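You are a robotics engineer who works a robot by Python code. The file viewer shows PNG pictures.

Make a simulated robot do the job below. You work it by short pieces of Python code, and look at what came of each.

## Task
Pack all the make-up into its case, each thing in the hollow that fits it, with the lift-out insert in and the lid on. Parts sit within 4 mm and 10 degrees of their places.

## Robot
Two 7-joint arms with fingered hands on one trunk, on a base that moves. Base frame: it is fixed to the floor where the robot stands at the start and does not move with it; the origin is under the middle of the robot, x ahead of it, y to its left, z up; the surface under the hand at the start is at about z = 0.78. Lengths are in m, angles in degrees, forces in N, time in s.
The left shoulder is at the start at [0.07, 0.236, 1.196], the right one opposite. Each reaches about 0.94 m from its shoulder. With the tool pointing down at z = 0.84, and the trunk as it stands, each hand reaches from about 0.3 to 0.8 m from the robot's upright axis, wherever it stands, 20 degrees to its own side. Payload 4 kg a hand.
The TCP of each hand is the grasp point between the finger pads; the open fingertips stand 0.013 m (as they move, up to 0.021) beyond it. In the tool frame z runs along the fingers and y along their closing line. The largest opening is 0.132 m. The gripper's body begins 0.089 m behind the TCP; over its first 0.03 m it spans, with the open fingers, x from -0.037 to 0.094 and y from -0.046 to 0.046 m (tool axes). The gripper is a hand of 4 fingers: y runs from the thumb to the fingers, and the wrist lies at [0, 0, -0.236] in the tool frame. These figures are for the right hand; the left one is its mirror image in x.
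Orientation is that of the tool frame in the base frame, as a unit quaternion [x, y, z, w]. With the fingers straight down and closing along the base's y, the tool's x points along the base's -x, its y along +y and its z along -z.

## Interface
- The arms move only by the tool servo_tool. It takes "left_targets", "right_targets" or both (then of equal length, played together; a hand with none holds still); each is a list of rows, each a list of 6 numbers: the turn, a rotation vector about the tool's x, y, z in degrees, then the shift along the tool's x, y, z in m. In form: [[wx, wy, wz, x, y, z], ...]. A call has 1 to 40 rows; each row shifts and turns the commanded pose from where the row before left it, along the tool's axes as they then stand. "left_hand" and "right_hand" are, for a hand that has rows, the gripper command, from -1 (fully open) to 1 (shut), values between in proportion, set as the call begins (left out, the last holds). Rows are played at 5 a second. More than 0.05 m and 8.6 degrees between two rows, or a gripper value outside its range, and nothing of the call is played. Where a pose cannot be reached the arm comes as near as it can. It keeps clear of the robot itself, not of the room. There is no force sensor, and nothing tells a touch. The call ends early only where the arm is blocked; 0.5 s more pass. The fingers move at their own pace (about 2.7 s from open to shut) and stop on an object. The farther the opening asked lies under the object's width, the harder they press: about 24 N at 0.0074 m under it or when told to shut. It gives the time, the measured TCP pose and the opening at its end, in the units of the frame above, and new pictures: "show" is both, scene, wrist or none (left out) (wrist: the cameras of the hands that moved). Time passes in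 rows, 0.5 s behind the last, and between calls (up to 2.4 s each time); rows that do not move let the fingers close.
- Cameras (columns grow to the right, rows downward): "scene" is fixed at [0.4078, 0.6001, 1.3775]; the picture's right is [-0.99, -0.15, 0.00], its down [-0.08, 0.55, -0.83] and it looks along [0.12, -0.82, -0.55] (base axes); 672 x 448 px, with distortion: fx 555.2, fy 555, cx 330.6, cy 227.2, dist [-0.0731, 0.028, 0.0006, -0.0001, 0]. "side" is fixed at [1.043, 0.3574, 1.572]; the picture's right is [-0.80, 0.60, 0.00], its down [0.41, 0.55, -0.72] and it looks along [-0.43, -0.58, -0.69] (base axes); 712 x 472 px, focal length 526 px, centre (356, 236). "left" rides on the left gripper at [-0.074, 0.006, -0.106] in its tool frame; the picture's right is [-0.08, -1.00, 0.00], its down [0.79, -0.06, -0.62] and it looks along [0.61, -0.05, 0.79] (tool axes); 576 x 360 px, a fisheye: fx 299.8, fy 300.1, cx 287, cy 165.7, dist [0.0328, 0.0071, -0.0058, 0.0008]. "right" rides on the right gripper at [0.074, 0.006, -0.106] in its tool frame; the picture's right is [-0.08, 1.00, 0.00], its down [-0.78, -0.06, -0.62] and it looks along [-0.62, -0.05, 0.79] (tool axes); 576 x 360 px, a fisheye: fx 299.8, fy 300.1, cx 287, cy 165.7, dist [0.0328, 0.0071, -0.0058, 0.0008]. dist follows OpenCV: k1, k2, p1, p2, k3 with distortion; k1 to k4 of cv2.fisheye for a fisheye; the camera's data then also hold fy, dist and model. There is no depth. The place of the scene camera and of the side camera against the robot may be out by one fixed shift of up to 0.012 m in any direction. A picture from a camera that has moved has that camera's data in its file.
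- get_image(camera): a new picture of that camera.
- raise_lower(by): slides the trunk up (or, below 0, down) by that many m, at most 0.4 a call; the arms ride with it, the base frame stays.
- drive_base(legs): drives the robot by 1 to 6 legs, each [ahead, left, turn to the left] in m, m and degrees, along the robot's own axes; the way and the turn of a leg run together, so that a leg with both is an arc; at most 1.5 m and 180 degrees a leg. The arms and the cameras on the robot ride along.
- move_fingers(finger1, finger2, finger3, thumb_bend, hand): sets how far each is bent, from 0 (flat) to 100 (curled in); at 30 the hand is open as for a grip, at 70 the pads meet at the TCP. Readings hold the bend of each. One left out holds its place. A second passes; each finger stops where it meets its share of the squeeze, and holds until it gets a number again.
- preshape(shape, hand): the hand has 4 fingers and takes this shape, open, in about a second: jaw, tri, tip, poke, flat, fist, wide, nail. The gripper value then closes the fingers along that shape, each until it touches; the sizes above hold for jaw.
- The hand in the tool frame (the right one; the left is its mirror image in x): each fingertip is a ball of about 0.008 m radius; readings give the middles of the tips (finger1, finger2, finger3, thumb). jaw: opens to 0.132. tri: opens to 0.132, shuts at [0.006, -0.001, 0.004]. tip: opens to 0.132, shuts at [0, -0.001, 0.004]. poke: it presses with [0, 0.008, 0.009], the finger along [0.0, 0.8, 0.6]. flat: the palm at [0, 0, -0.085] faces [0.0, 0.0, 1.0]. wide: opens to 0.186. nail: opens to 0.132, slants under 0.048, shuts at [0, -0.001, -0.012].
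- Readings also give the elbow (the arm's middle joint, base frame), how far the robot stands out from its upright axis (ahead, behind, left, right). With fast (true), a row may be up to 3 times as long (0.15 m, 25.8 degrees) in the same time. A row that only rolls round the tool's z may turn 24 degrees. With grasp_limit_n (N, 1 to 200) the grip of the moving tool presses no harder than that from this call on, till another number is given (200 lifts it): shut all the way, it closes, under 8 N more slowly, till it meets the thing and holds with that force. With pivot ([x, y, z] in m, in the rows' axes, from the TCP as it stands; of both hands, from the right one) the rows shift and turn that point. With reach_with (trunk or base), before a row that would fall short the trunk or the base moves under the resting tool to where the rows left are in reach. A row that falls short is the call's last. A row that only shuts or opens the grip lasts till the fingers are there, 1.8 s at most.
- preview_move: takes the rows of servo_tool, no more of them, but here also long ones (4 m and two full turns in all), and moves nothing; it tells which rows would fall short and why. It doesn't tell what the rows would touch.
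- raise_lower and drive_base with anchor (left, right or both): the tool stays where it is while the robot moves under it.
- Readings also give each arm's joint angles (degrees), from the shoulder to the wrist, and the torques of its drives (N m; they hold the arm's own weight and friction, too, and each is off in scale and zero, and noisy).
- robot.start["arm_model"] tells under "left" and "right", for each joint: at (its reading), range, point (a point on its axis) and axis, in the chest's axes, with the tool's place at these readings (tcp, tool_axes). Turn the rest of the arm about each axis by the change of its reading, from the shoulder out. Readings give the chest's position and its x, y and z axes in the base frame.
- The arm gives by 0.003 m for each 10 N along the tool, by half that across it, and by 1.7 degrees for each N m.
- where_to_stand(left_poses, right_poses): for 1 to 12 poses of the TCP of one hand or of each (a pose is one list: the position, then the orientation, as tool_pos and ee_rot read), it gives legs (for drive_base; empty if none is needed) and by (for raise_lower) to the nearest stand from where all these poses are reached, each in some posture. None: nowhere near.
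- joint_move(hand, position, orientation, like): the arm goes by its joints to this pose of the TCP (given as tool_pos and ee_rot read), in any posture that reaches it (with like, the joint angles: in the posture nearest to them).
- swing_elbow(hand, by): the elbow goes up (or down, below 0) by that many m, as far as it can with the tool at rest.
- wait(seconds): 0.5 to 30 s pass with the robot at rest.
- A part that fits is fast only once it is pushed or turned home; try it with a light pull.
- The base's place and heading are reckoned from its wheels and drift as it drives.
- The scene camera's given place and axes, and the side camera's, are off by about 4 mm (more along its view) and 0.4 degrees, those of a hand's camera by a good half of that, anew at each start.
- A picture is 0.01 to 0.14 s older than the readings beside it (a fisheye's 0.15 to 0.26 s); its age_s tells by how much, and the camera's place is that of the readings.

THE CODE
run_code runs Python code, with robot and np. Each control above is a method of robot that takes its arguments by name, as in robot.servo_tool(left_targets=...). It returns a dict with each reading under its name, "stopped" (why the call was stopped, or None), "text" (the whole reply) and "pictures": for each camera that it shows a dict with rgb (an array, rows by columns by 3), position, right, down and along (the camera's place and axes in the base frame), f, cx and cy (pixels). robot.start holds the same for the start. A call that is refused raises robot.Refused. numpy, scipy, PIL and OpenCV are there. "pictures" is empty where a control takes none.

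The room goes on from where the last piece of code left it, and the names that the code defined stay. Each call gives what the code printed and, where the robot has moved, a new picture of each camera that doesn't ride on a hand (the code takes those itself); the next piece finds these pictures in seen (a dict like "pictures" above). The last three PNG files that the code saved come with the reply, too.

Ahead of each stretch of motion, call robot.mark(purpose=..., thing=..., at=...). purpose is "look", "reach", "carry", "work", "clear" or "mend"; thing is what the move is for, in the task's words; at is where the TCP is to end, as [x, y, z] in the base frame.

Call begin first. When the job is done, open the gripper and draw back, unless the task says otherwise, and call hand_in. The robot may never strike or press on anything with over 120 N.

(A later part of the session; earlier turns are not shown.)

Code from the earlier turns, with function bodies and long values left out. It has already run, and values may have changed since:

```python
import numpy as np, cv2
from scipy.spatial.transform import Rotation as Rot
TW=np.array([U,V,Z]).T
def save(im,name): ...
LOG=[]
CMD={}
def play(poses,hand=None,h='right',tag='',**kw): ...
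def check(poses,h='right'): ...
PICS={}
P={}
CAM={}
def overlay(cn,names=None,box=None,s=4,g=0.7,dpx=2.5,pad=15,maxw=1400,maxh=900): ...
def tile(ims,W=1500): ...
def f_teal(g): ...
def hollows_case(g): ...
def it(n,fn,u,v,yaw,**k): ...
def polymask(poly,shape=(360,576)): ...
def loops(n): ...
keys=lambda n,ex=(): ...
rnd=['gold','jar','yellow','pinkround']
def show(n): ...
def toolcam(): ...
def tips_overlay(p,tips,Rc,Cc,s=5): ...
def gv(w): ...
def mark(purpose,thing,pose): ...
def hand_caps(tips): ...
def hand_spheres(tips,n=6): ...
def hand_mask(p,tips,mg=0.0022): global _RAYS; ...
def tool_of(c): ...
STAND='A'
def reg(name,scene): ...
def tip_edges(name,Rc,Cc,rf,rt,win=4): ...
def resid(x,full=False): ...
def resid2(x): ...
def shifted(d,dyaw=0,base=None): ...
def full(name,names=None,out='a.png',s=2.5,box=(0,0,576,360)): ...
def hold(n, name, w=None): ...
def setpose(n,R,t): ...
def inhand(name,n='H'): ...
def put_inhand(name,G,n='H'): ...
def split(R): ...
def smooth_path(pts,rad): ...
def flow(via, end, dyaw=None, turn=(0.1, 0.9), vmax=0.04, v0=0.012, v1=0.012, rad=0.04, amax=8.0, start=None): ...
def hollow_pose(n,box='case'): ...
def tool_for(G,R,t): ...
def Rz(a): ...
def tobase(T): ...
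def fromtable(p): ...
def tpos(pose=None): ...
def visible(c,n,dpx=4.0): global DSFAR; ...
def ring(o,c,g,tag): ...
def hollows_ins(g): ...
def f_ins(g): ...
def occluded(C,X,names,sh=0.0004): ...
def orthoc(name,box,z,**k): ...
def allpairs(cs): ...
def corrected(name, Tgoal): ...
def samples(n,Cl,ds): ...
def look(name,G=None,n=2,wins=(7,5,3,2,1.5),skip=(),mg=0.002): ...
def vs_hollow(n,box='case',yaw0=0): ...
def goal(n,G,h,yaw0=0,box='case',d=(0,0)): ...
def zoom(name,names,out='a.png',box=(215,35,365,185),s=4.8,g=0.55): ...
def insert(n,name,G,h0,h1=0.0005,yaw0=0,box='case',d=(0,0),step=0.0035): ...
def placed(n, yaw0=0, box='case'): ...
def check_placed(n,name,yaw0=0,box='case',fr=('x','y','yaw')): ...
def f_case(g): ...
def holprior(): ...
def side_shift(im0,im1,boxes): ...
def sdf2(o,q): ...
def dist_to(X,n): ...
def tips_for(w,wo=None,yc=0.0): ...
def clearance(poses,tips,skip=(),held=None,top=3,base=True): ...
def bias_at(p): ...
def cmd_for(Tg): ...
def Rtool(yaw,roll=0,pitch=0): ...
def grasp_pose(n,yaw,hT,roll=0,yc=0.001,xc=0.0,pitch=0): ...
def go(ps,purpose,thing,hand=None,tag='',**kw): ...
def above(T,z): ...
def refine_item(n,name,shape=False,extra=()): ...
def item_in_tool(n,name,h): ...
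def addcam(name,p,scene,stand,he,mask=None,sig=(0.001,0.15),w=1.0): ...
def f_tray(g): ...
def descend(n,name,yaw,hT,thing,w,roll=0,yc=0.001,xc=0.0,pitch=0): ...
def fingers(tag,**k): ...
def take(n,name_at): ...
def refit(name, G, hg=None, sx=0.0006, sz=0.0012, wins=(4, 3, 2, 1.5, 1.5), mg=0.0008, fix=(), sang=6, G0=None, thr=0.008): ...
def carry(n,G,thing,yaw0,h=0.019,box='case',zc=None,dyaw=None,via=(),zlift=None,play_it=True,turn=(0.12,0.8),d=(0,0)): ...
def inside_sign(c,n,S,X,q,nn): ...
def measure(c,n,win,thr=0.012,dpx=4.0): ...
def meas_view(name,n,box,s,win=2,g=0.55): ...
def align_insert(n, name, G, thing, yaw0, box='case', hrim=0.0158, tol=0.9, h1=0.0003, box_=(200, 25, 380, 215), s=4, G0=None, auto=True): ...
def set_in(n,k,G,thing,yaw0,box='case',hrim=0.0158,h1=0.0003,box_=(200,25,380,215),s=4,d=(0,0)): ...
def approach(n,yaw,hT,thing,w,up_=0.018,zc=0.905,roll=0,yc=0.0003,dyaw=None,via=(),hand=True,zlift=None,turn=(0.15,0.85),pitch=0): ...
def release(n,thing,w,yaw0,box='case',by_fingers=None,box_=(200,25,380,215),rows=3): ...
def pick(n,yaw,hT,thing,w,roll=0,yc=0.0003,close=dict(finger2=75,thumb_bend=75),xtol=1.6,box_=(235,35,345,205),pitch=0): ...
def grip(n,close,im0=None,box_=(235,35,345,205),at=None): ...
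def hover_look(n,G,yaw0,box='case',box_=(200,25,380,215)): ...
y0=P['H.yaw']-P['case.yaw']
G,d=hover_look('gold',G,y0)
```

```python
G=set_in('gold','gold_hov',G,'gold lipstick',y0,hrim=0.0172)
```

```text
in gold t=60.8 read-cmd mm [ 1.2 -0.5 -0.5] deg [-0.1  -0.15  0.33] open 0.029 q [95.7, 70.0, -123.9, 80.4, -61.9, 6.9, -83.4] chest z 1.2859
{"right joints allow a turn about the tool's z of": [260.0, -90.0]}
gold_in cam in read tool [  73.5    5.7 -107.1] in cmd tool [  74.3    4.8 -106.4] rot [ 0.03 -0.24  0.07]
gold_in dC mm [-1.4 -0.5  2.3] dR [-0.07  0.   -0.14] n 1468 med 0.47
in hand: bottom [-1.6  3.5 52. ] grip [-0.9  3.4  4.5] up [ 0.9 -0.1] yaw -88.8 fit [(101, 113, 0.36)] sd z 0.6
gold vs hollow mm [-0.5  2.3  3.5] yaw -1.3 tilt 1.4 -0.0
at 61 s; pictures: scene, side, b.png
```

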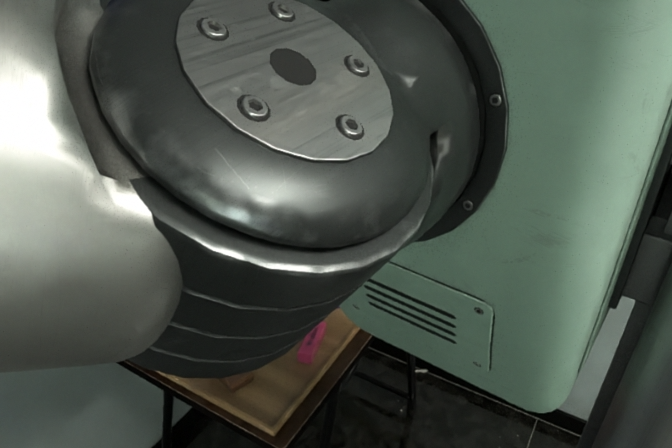

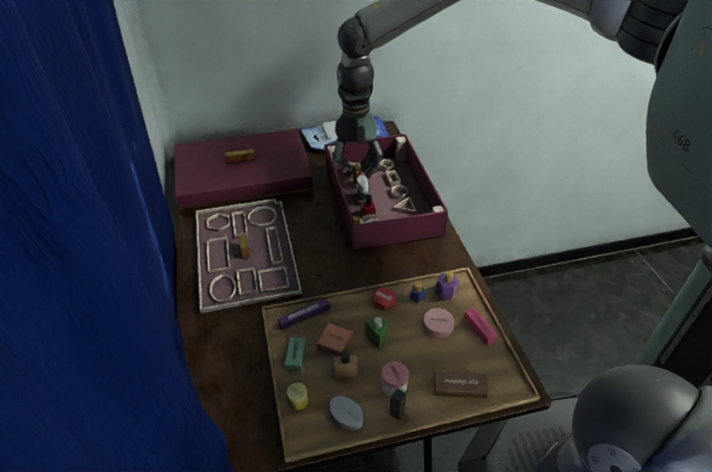

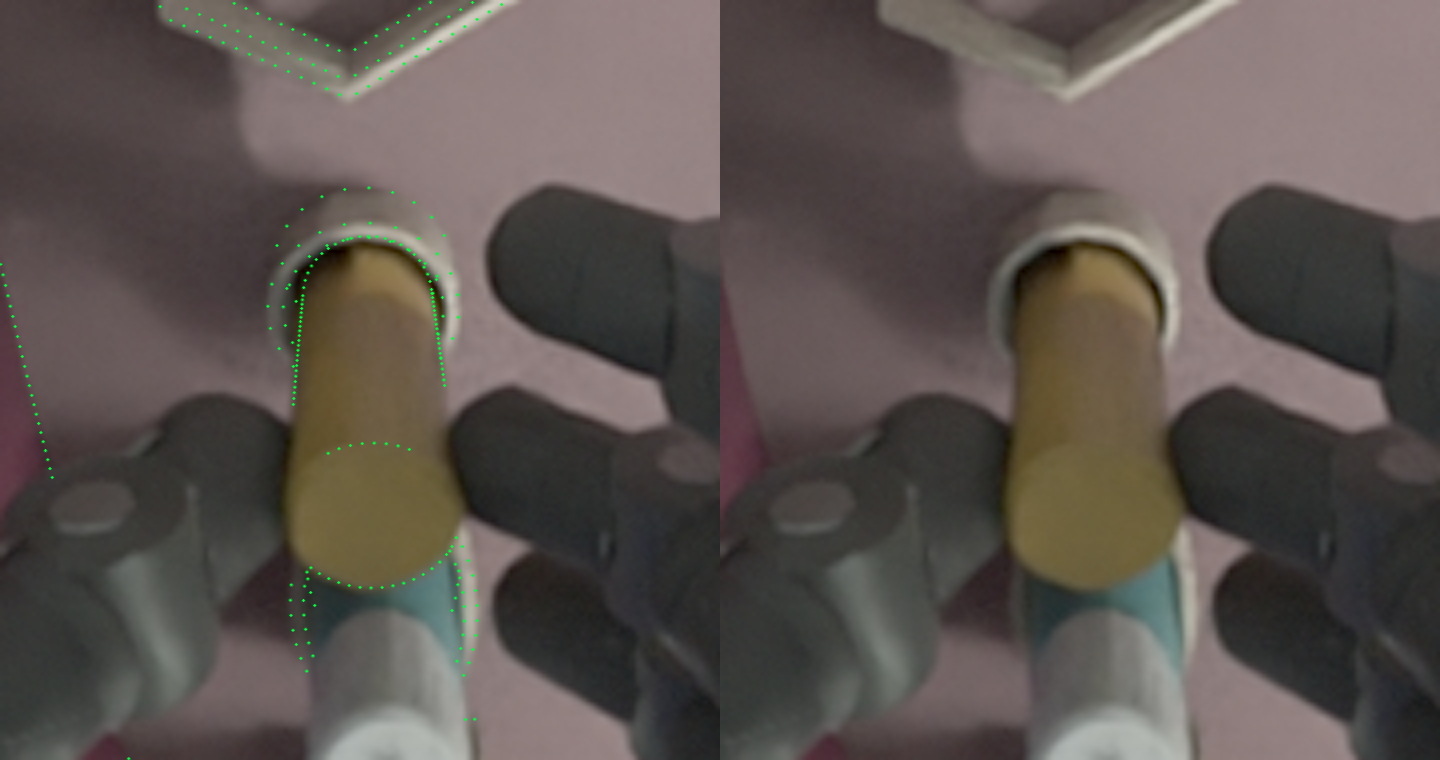

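```python
r=robot.get_image(camera='right'); print({k:v for k,v in r.items() if k!='pictures'}, r['pictures']['right']['age_s'],PICS['gold_in']['age_s'])
a=PICS['gold_in']['rgbf']; b=r['pictures']['right']['rgb'].astype(np.float32)
print(side_shift(a,b,{'hex':(235,10,335,55),'ring':(262,65,318,100),'item':(265,125,320,175)}))
look('gold_in2',G); G1=refit('gold_in2',G,fix=('yaw',)); vs_hollow('gold',yaw0=y0); full('gold_in2')
print([(l['tag'],l['time']) for l in LOG[-8:]])
```

```text
{'stopped': None, 'text': 'taken', 'taken': ''} 0.194 0.194
{'hex': (1.0, -0.02, 0.01), 'ring': (0.99, -0.02, -0.07), 'item': (0.99, 0.01, -0.04)}
gold_in2 cam in read tool [  73.5    5.7 -107.1] in cmd tool [  74.3    4.8 -106.4] rot [ 0.03 -0.24  0.07]
gold_in2 dC mm [-1.4 -0.6  2.2] dR [-0.06  0.01 -0.14] n 1457 med 0.45
in hand: bottom [-4.1  3.6 51.4] grip [-0.7  3.4  4.5] up [ 4.1 -0.2] yaw -88.8 fit [(98, 109, 0.43)] sd z 0.6
gold vs hollow mm [-0.6  4.8  4.1] yaw -1.3 tilt 4.7 0.1
[('rim teal', 44.8), ('in teal', 46.5), ('release teal', 47.2), ('pre gold', 51.9), ('at gold', 53.1), ('pinch', 54.3), ('hover gold', 59.4), ('in gold', 60.8)]
at 61 s; pictures: a.png
```

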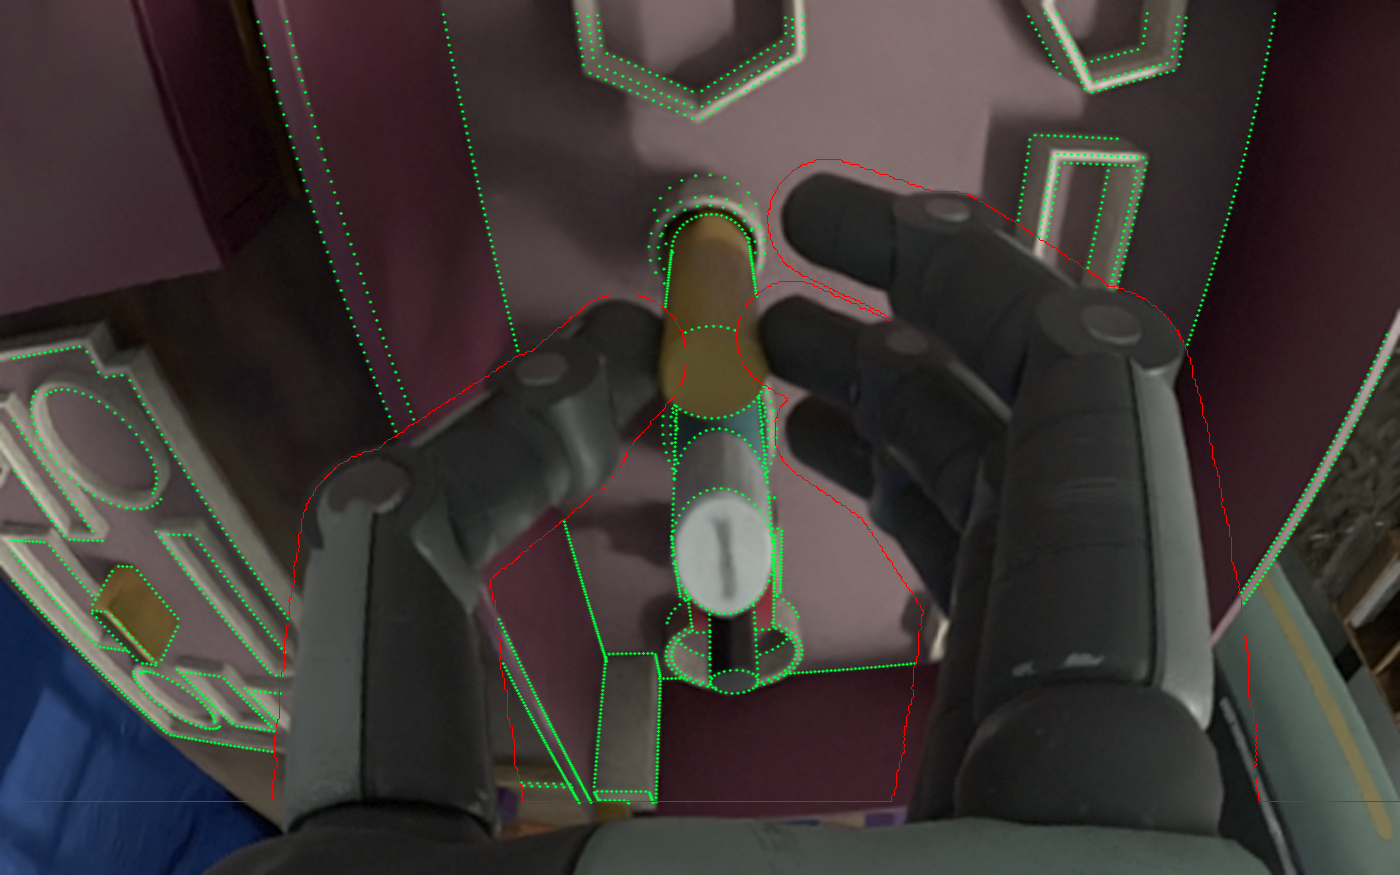

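```python
def go(ps,purpose,thing,hand=None,tag='',settle=2,**kw):
    tx=check(ps)
    if not tx.startswith('every'): print('NOT PLAYED:',tx); raise RuntimeError('out of reach')
    mark(purpose,thing,ps[-1]); return play(ps+[ps[-1]]*settle,hand=hand,tag=tag,**kw)
for k in ('gold_in','gold_in2'): del CAM[k]
P['H.x'],P['H.y']=hollow_pose('gold')[1][:2]
release('gold','gold lipstick',0.032,y0)
Rt_,pt_=tool_of(CAM['gold_rel']); print('bottom by hand',(pt_+Rt_@G[1]-hollow_pose('gold')[1])*1000)
for k in CAM:
    if k in PICS and PICS[k].get('cmd') is not None: print(k,np.round((tool_of(CAM[k])[1]-PICS[k]['cmd'][1]@TW)*1000,1),end='; ')
```

```text
release gold t=61.9 read-cmd mm [ 1. -1. -1.] deg [-0.1  -0.15  0.33] open 0.0288 q [95.7, 70.1, -123.9, 80.5, -61.9, 6.8, -83.5] chest z 1.2859
{"right joints allow a turn about the tool's z of": [260.0, -90.0]}
[[23.0, 29.3, 5.3], [0.1, 24.0, 5.1], [-22.9, 28.8, 6.7], [-0.4, -21.4, 3.3]]
gold_rel cam in read tool [  73.5    5.7 -108.3] in cmd tool [  74.7    5.  -107.1] rot [ 0.09 -0.14  0.14]
gold_rel dC mm [-0.8 -0.6 -0.7] dR [ 0.01  0.06 -0.06] n 1420 med 0.47
gold placed: off mm [0.  1.1 0. ] yaw 0.0 tilt 0.0 0.0 [(128, 148, 0.46102853072779615)]
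bottom by hand [0.003 1.968 0.865]
r3 [ 1.7 -0.5 -0.5]; red_pre [ 0.1 -0.5 -1.2]; red_at [ 1.8 -0.9  0. ]; red_grip [ 2.6 -1.1 -0.9]; red_grip2 [ 2.8 -1.  -0.8]; red_up [ 1.5  0.1 -1.4]; red_over [ 0.1 -2.4  1.2]; red_hov [ 1.3 -0.9  0.7]; red_rim [ 0.2 -0.6  1.1]; red_in [-0.4 -0.7 -0.5]; red_rel [ 0.4 -1.  -0.1]; teal_pre [-0.2  1.5  0.8]; teal_at [0.4 1.8 1. ]; teal_grip [1.1 0.5 1. ]; teal_hov [ 0.5 -1.7 -1. ]; teal_rim [ 0.3 -0.9 -0.3]; teal_in [-0.2 -1.2 -0.2]; teal_rel [ 0.3 -0.9 -0.4]; gold_pre [0.4 1.  1.4]; gold_at [ 0.5 -0.3  1.5]; gold_grip [ 0.7 -0.1  1.1]; gold_hov [ 0.8 -2.2 -0.4]; gold_rel [ 0.6 -1.2 -0.3];
at 62 s; pictures: scene, side, c.png
```

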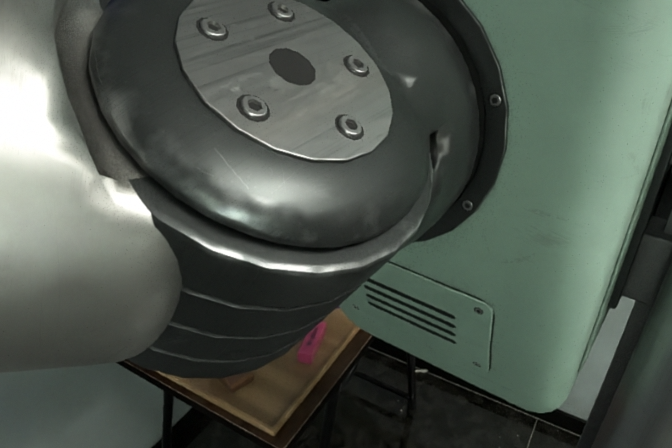

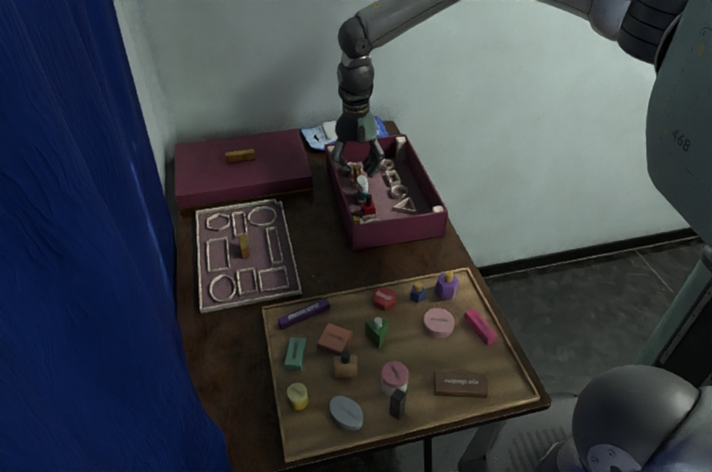

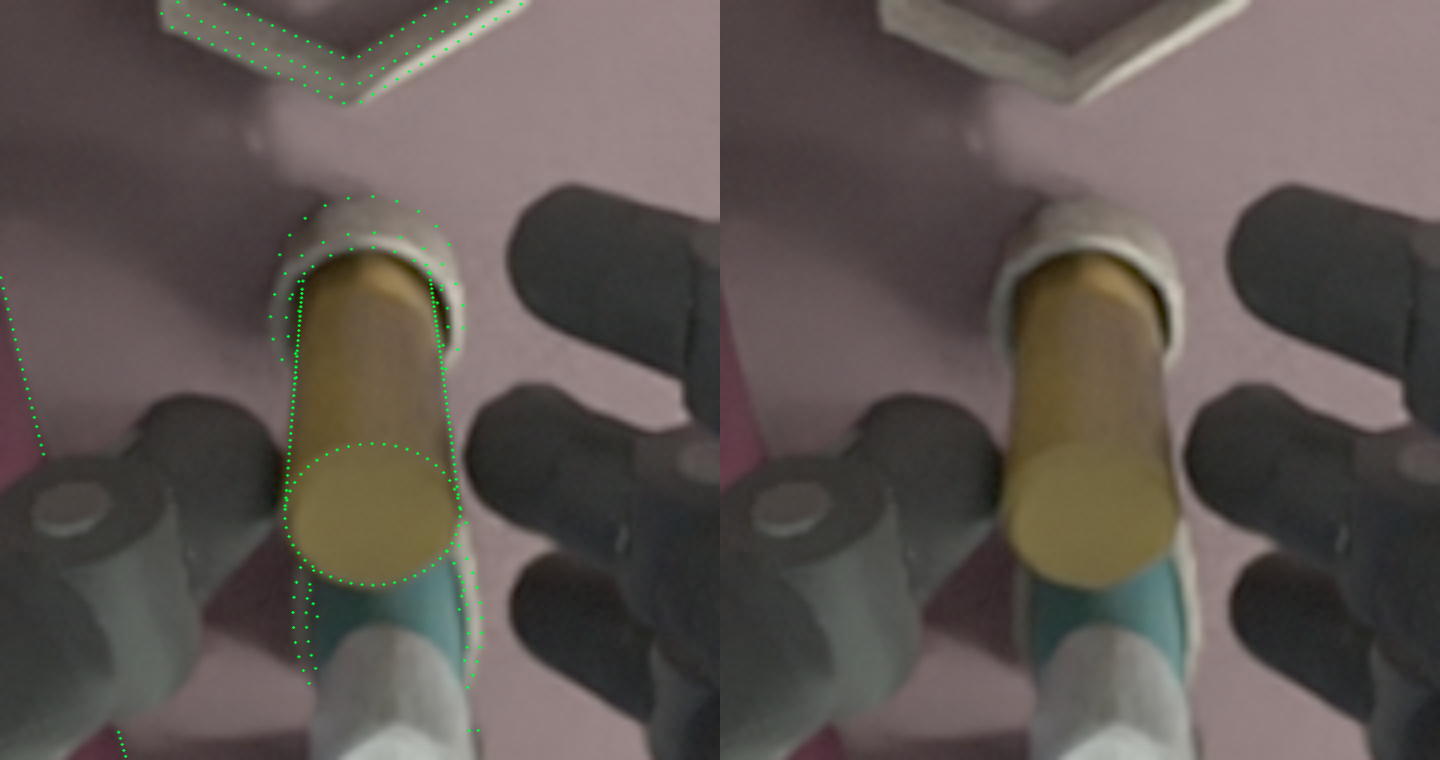

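```python
show('purple'); yw=P['purple.yaw']+120
approach('purple',yw,0.054,'purple bottle',0.032,yc=0.002); full('purple_pre',out='b.png')
G,G0=pick('purple',P['purple.yaw']+120,0.054,'purple bottle',0.030,yc=0.002,box_=(225,35,355,205))
```

```text
purple {'x': 499.4, 'y': 122.7, 'yaw': -16.1, 'R': 20.9, 'h': 38.2, 'c': 15.3, 'H': 56.4}
15 clear [('gold_p::f2', 4.8, 0), ('purple::f2', 9.4, 14), ('teal_p::f3', 12.9, 0), ('case:wall:f4', 13.7, 0)] | at grasp [('blue::f4', 19.1, 0), ('pinkround::f4', 41.5, 0), ('gloss::f3', 44.5, 0)]
pre purple t=66.0 read-cmd mm [1.1 0.9 0.9] deg [-0.34 -0.14  0.15] open 0.0314 q [92.3, 44.3, -118.9, 131.1, -67.7, -16.1, -25.6] chest z 1.284
{"right joints allow a turn about the tool's z of": [200.0, -150.0]}
purple_pre cam in read tool [  74.7    7.1 -106.1] in cmd tool [  74.3    5.3 -106.9] rot [-0.16 -0.25 -0.02]
purple_pre dC mm [0.5 1.1 1.5] dR [-0.14  0.14 -0.1 ] n 1152 med 0.38
purple {'x': 499.3, 'y': 122.8, 'yaw': -16.4, 'R': 21.0, 'h': 38.0, 'c': 15.6, 'H': 55.6}
(241, 249, 0.23430021859956657)
purple in tool mm [ 0.6  2.5 24.1] tool yaw 103.8 tool z [-0.004  0.005 -1.   ]
clear [('purple::f2', 1.2, 3), ('blue::f4', 20.1, 3), ('pinkround::f4', 41.6, 3)]
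at purple t=67.3 read-cmd mm [0.3 0.4 0. ] deg [-0.38  0.09 -0.1 ] open 0.0302 q [89.6, 43.6, -119.9, 129.1, -66.2, -18.9, -27.2] chest z 1.284
{"right joints allow a turn about the tool's z of": [200.0, -150.0]}
purple_at cam in read tool [  75.5    6.7 -105.2] in cmd tool [  75.     5.4 -105.4] rot [-0.27 -0.04 -0.19]
purple_at dC mm [ 0.6 -0.1  0.4] dR [ 0.08  0.26 -0.08] n 1193 med 0.39
purple {'x': 499.3, 'y': 122.9, 'yaw': -16.2, 'R': 21.0, 'h': 37.7, 'c': 15.7, 'H': 55.3}
(211, 223, 0.3006845354532782)
purple in tool mm [-1.5  1.2  3.2] tool yaw 103.8 tool z [-0.003 -0.    -1.   ]
pinch t 68.6 [[23.8, 23.0, 5.6], [0.3, 16.9, 4.2], [-22.9, 23.5, 5.3], [-0.4, -13.3, 4.1]] [61.0, 65.0, 61.0, 68.0] 0.0276
purple_grip cam in read tool [  75.1    6.2 -105.1] in cmd tool [  74.8    4.7 -106.2] rot [-0.2   0.02 -0.15]
purple_grip dC mm [0.9 0.1 1.2] dR [ 0.12  0.16 -0.06] n 1242 med 0.4
in hand: bottom [-1.6  3.1 53. ] grip [-1.4  2.9  5.7] up [ 0.2 -0.3] yaw -60.4 fit [(159, 170, 0.14)] sd z 0.6
at 69 s; pictures: scene, side, b.png, a.png
```

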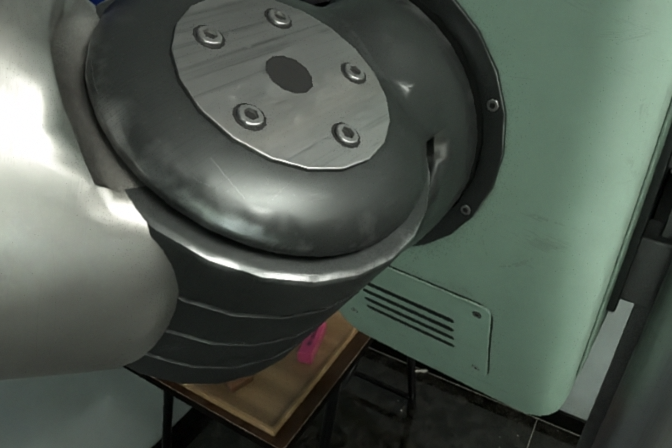

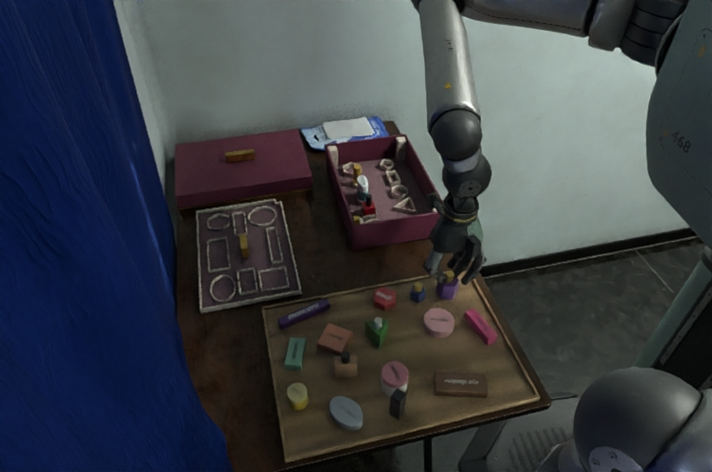

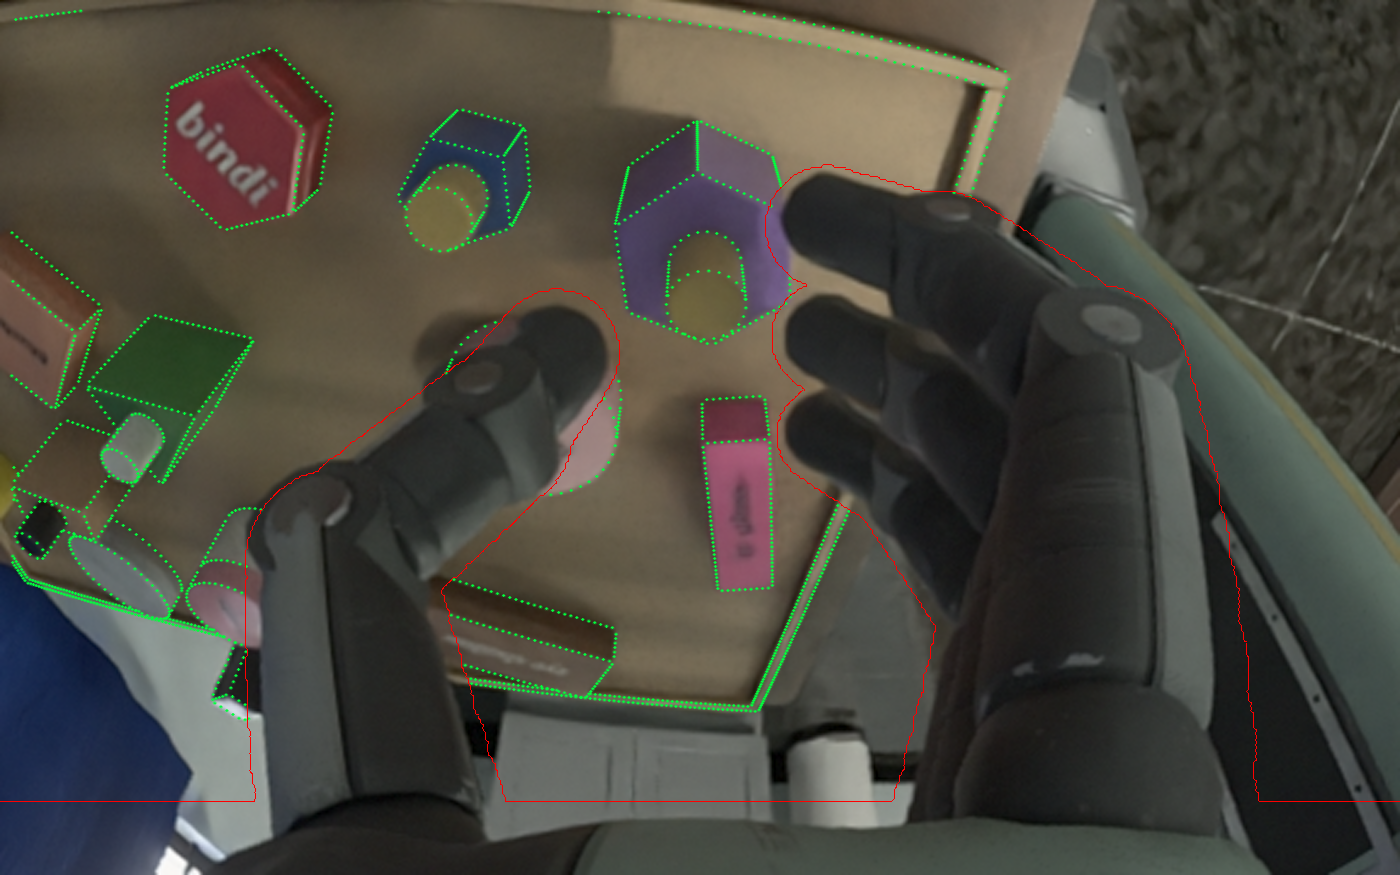

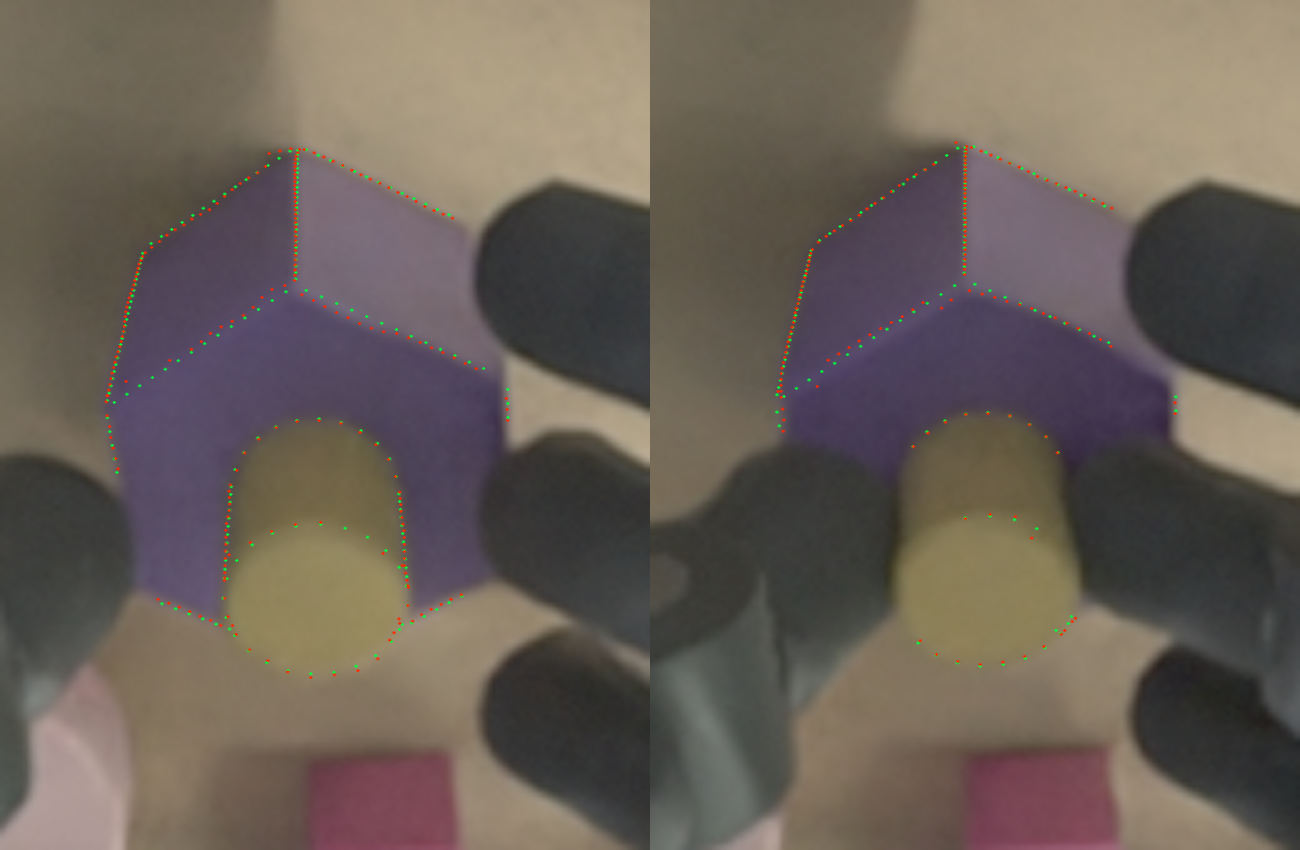

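```python
def bias_at(p):
    rec=[(tool_of(CAM[k])[1],PICS[k]['cmd'][1]@TW,0.3 if k.endswith(('_pre','_hov','_over')) else 1) for k in CAM if k in PICS and PICS[k].get('cmd') is not None and CAM[k]['stand']==STAND and not PICS[k].get('contact')]
    if not rec: return np.zeros(3)
    d=np.array([a-b for a,b,_ in rec]); w=np.array([w_*(np.exp(-np.sum((a-p)**2)/(2*0.12**2))+1e-4) for a,b,w_ in rec])*0.97**np.arange(len(rec))[::-1]
    return (d*w[:,None]).sum(0)/w.sum()
def corrected(name,Tgoal,k=0.45):
    Rt,pt=tool_of(CAM[name]); Rc,pc=PICS[name]['cmd']
    off=k*(pt-pc@TW)+(1-k)*bias_at(Tgoal[1]); w=Rot.from_matrix(Rt@(TW.T@Rc).T).as_rotvec()*k
    return TW@Rot.from_rotvec(-w).as_matrix()@Tgoal[0], TW@(Tgoal[1]-off)
y0=-30
r=carry('purple',G,'purple bottle',y0,h=0.0185)
G,d=hover_look('purple',G,y0); print(bias_at(hollow_pose('purple')[1])*1000,(tool_of(CAM['purple_hov'])[1]-tpos())*1000)
```

```text
19 end yaw 88.8 [ 0.3  0.2 -0. ] clear [('case:purple:held', 5.7, 17), ('case:wall:f1', 7.6, 16), ('case:post:held', 16.1, 15), ('gold_p::f3', 23.6, 17)]
seated [('case:wall:f1', 4.3, 0), ('gold_p::f3', 22.6, 0), ('teal_p::f3', 60.8, 0)]
hover purple t=73.5 read-cmd mm [ 0.  -0.4 -1.1] deg [ 0.19 -0.1  -0.13] open 0.027 q [96.0, 70.7, -122.2, 71.2, -64.7, 9.9, -91.7] chest z 1.286
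{"right joints allow a turn about the tool's z of": [270.0, -80.0]}
purple_hov cam in read tool [  73.2    6.8 -107.4] in cmd tool [  73.8    7.  -106.1] rot [ 0.12 -0.06 -0.16]
purple_hov dC mm [-0.9 -0.7 -0.6] dR [-0.1  -0.06 -0.08] n 1437 med 0.41
in hand: bottom [-1.5  3.6 53.2] grip [-1.6  3.8  5.3] up [-0.2  0.2] yaw -59.3 fit [(147, 166, 0.39)] sd z 0.5
purple vs hollow mm [-0.9 -0.1 17.5] yaw -1.1 tilt -0.3 -0.8
[ 0.238 -1.134 -0.242] [-0.41  -1.226 -0.886]
at 74 s; pictures: scene, side, a.png
```

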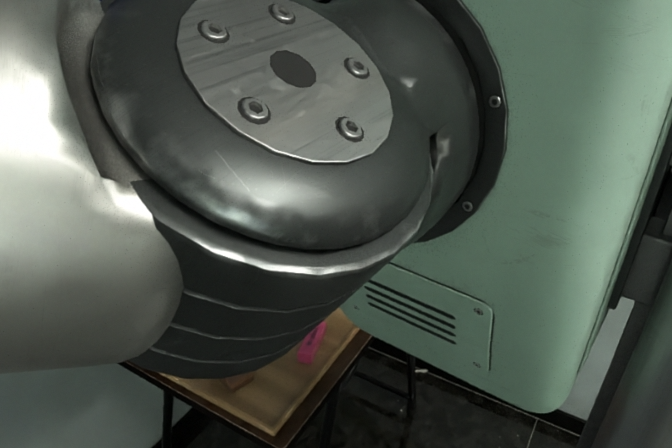

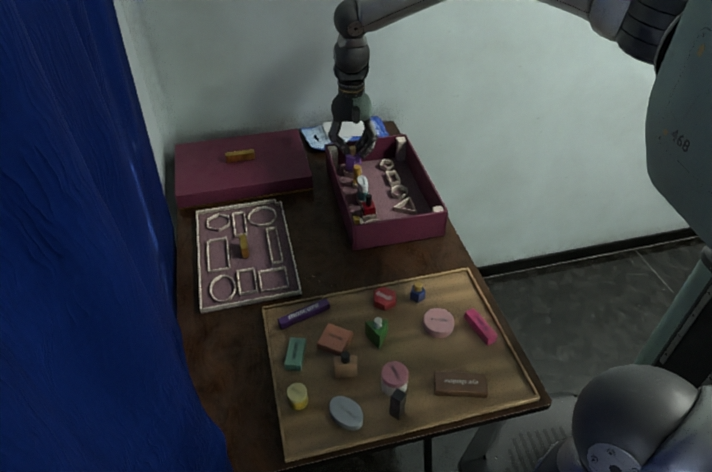

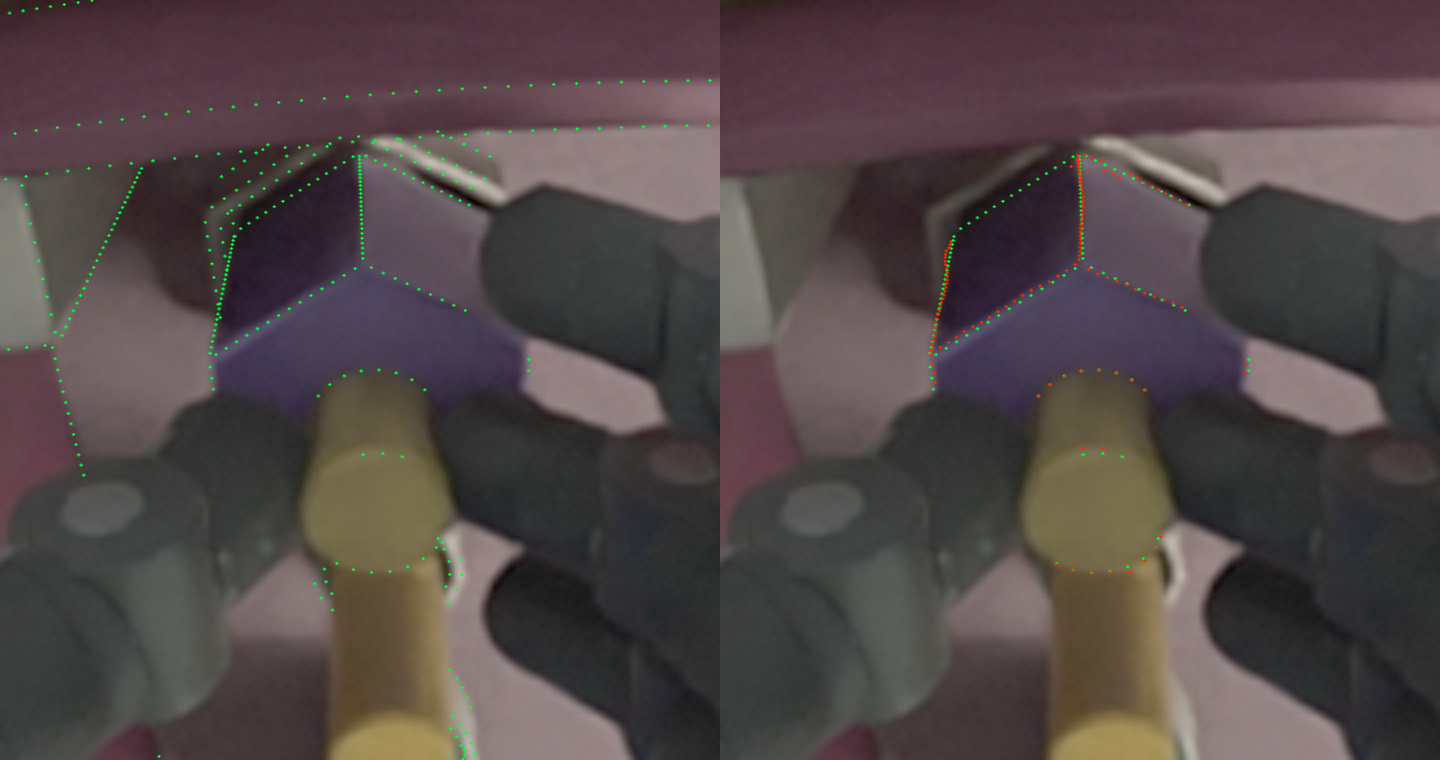

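```python
def set_in(n,k,G,thing,yaw0,box='case',hrim=0.0158,h1=0.0002,box_=(200,25,380,215),s=4,d=(0,0)):
    ps=insert(n,k,G,hrim-0.0008,h1,yaw0,box,d); r=go(ps,'carry',thing,tag='in '+n,settle=1)
    k=n+'_in'; i=0
    while k in PICS: i+=1; k=n+'_in%d'%i
    look(k,G); print('if unmoved in the hand:',end=' '); vs_hollow(n,box,yaw0); zoom(k,[box,'H'],'b.png',box_,s)
    G1=refit(k,G,sang=1.0,fix=('yaw',) if n in rnd else ()); vs_hollow(n,box,yaw0); return G1
G=set_in('purple','purple_hov',G,'purple bottle',y0,hrim=0.0172)
```

```text
in purple t=75.1 read-cmd mm [-0.6  0.7  1. ] deg [-0.09  0.13  0.04] open 0.027 q [93.1, 68.6, -122.5, 68.5, -62.8, 11.5, -92.6] chest z 1.286
{"right joints allow a turn about the tool's z of": [270.0, -80.0]}
purple_in cam in read tool [  74.7    5.4 -104.9] in cmd tool [  73.7    5.9 -106. ] rot [-0.07  0.1  -0.05]
purple_in dC mm [-1.5  0.1  2.5] dR [-0.06 -0.07 -0.13] n 1393 med 0.4
if unmoved in the hand: purple vs hollow mm [-0.6  0.5  2.7] yaw -0.1 tilt -0.0 -0.0
in hand: bottom [-1.7  3.5 53.4] grip [-1.7  3.7  5.2] up [-0.1  0.1] yaw -58.9 fit [(114, 121, 0.32)] sd z 0.5
purple vs hollow mm [-0.5  0.7  2.5] yaw -0.5 tilt 0.1 0.0
at 75 s; pictures: scene, side, b.png
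```

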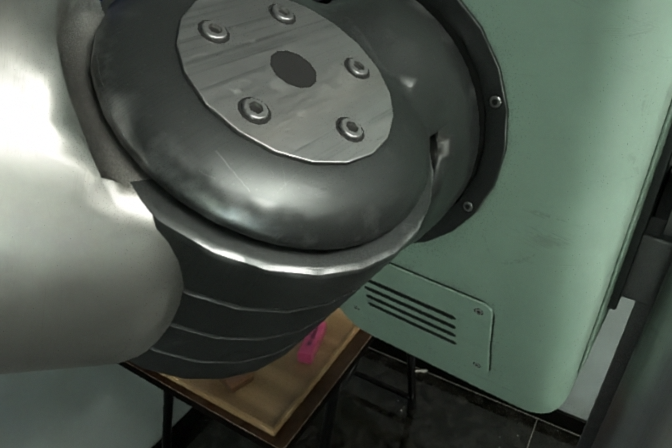

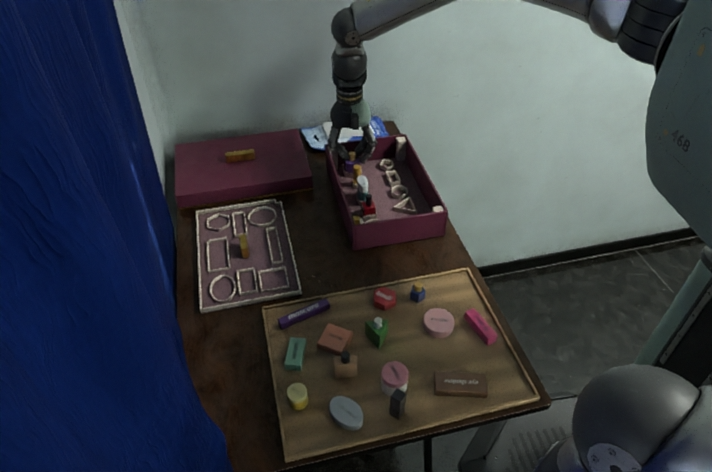

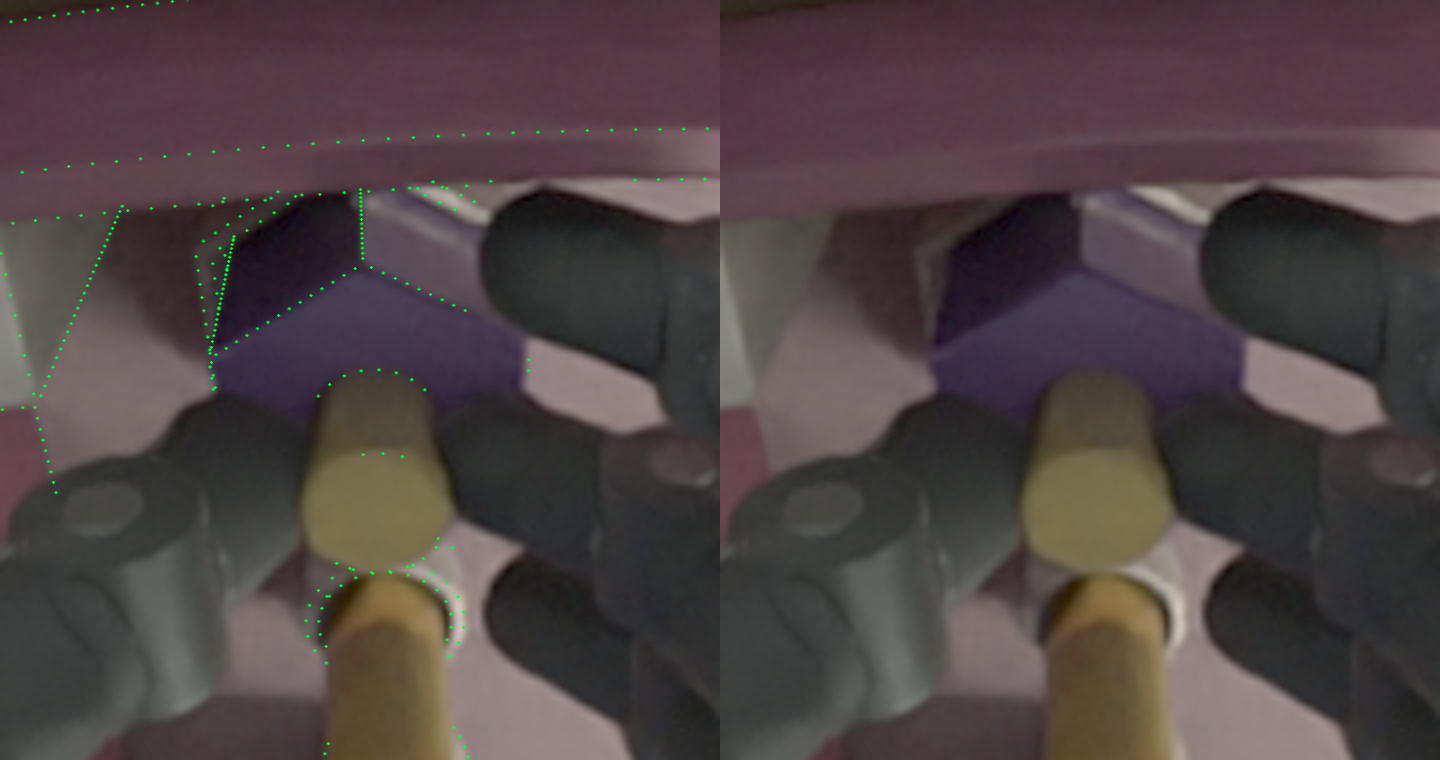

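```python
del CAM['purple_in']
release('purple','purple bottle',0.032,y0)
Rt_,pt_=tool_of(CAM['purple_rel']); print('bottom by hand',(pt_+Rt_@G[1]-hollow_pose('purple')[1])*1000)
show('jar')
def seat_test(n,yaw,hT,w,yc=0,roll=0,wo=None,box='case',gap=0.004):
    R=Rtool(yaw,roll); t=hollow_pose(n,box)[1]; p=t+[0,0,hT-0.005]-R@np.array([0,yc,0.005])
    tips=np.array(tips_for(w+gap,yc=yc)); tips[[0,2],1]=tips[1,1]+0.005
    return clearance([(R,p)],tips,base=False,top=2), np.round(tips[[1,3],1]*1000)
for yc in (0.002,-0.01,-0.015,-0.02,-0.023):
    for roll in (0,4): print(yc,roll,seat_test('jar',89.3,0.037,0.043,yc,roll))
print('blue');
for yc in (0.002,-0.004,-0.008):
    for roll in (0,5): print(yc,roll,seat_test('blue',-90.7,0.037,0.015,yc,roll))
print('yellow')
for yaw in (0,180,30,-30,-90): print(yaw,seat_test('yellow',yaw,0.029,0.031,0.002,0))
print('beige',seat_test('beige',-90.7,0.054,0.014,0.002,0),seat_test('green',-90.7,0.054,0.013,0.002,0),seat_test('black',-90.7,0.052,0.018,0.002,0))
```

```text
release purple t=76.8 read-cmd mm [-0.6  0.8  1.5] deg [0.   0.2  0.04] open 0.0315 q [93.2, 68.7, -122.5, 68.5, -62.8, 11.4, -92.6] chest z 1.286
{"right joints allow a turn about the tool's z of": [270.0, -80.0]}
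[[23.3, 25.4, 5.0], [-0.3, 23.8, 5.4], [-23.8, 25.0, 5.4], [-0.1, -24.6, 4.0]]
purple_rel cam in read tool [  74.8    5.3 -104.8] in cmd tool [  73.6    5.9 -106.5] rot [-0.03  0.12 -0.05]
purple_rel dC mm [-1.2  0.2  1.1] dR [-0.07 -0.05 -0.13] n 1362 med 0.44
purple placed: off mm [-0.3  0.7  0. ] yaw -0.3 tilt 0.0 0.0 [(169, 171, 0.30335434296609187)]
bottom by hand [-0.128  0.784  1.326]
jar {'x': 656.5, 'y': 293.4, 'yaw': 0.0, 'a': 43.2, 'h': 27.8, 'c': 43.2, 'H': 39.2}
0.002 0 ([('case:wall:f4', -4.1, 0), ('red_p::f1', 21.6, 0)], array([ 34., -30.]))
0.002 4 ([('case:wall:f4', 0.0, 0), ('red_p::f1', 21.4, 0)], array([ 34., -30.]))
-0.01 0 ([('case:wall:f4', 2.1, 0), ('red_p::f1', 21.6, 0)], array([ 22., -42.]))
-0.01 4 ([('case:wall:f3', 5.4, 0), ('red_p::f1', 21.4, 0)], array([ 22., -42.]))
-0.015 0 ([('case:wall:f4', 4.9, 0), ('red_p::f1', 21.6, 0)], array([ 16., -47.]))
-0.015 4 ([('case:wall:f3', 5.4, 0), ('red_p::f1', 21.4, 0)], array([ 16., -47.]))
-0.02 0 ([('case:wall:f3', 5.4, 0), ('red_p::f1', 21.6, 0)], array([ 12., -52.]))
-0.02 4 ([('case:wall:f3', 5.4, 0), ('red_p::f1', 21.4, 0)], array([ 12., -52.]))
-0.023 0 ([('case:wall:f3', 5.4, 0), ('red_p::f1', 21.6, 0)], array([  8., -55.]))
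-0.023 4 ([('case:wall:f3', 5.4, 0), ('red_p::f1', 21.4, 0)], array([  8., -55.]))
blue
0.002 0 ([('case:wall:f4', 1.8, 0), ('purple_p::f1', 29.2, 0)], array([ 20., -16.]))
0.002 5 ([('case:wall:f3', 5.4, 0), ('purple_p::f1', 26.8, 0)], array([ 20., -16.]))
-0.004 0 ([('case:wall:f4', 4.4, 0), ('purple_p::f1', 28.3, 0)], array([ 14., -22.]))
-0.004 5 ([('case:wall:f3', 5.4, 0), ('purple_p::f1', 25.6, 0)], array([ 14., -22.]))
-0.008 0 ([('case:wall:f3', 5.4, 0), ('purple_p::f1', 27.7, 0)], array([ 10., -26.]))
-0.008 5 ([('case:wall:f3', 5.4, 0), ('purple_p::f1', 24.8, 0)], array([ 10., -26.]))
yellow
0 ([('case:yellow:f2', 3.7, 0), ('red_p::f3', 46.5, 0)], array([ 28., -24.]))
180 ([('case:yellow:f2', 3.7, 0), ('gold_p::f1', 48.8, 0)], array([ 28., -24.]))
30 ([('case:wall:f1', -0.8, 0), ('gold_p::f4', 45.7, 0)], array([ 28., -24.]))
-30 ([('case:green:f1', 2.8, 0), ('red_p::f3', 31.8, 0)], array([ 28., -24.]))
-90 ([('case:wall:f4', -5.6, 0), ('teal_p::f2', 24.7, 0)], array([ 28., -24.]))
beige ([('case:wall:f4', 13.0, 0), ('gold_p::f2', 40.0, 0)], array([ 19., -16.])) ([('case:wall:f4', 13.4, 0), ('teal_p::f3', 40.6, 0)], array([ 19., -15.])) ([('case:wall:f1', 5.4, 0), ('red_p::f3', 44.8, 0)], array([ 21., -18.]))
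at 77 s; pictures: scene, side, c.png
```

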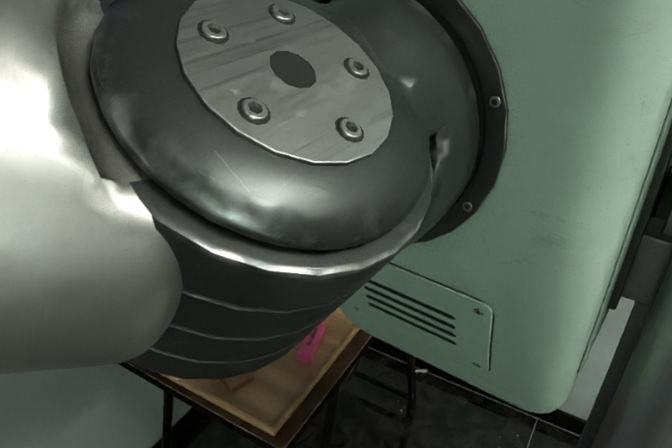

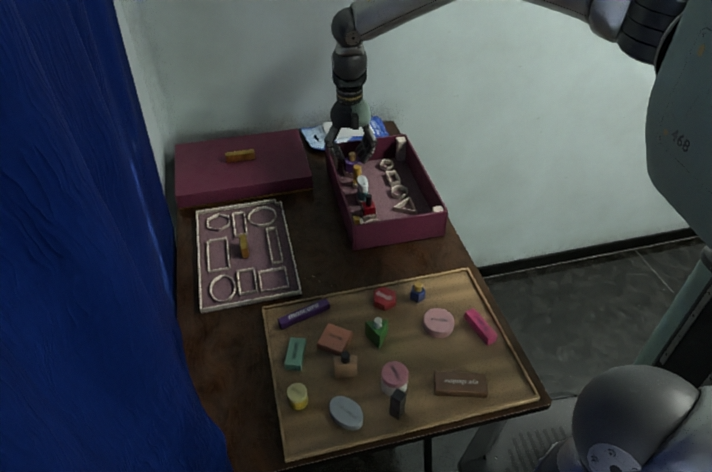

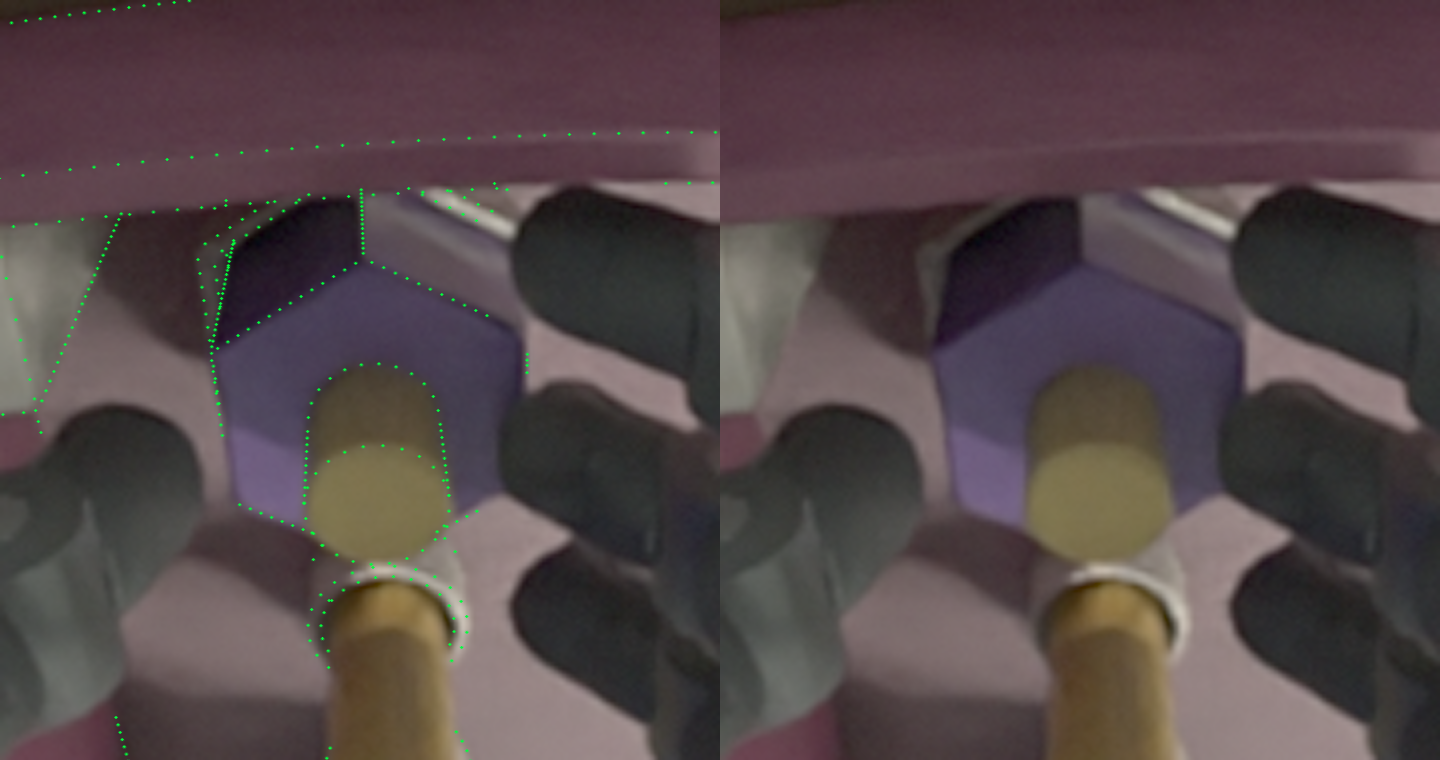

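```python
Tg=grasp_pose('jar',90,0.037+0.024,3,-0.015); T=cmd_for(Tg)
ps=flow([above(CMD['right'],0.91),above(T,0.91)],T)
print(clearance(ps[:3],tips_for(0.045)),clearance(ps[3:],tips_for(0.090),top=4))
mark('reach','cream jar',T); print(check(ps))
r=play(ps[:3],tag='out',hand=gv(0.04)) if False else None
```

```text
[('case:wall:f1', 5.7, 0), ('purple_p::f2', 11.6, 0), ('gold_p::f3', 26.6, 0)] [('jar::f4', 15.0, 17), ('shadow::f2', 26.1, 17), ('beige::f4', 30.8, 17), ('black::f4', 36.0, 17)]
every row is in reach
at 77 s; pictures: scene, side
```

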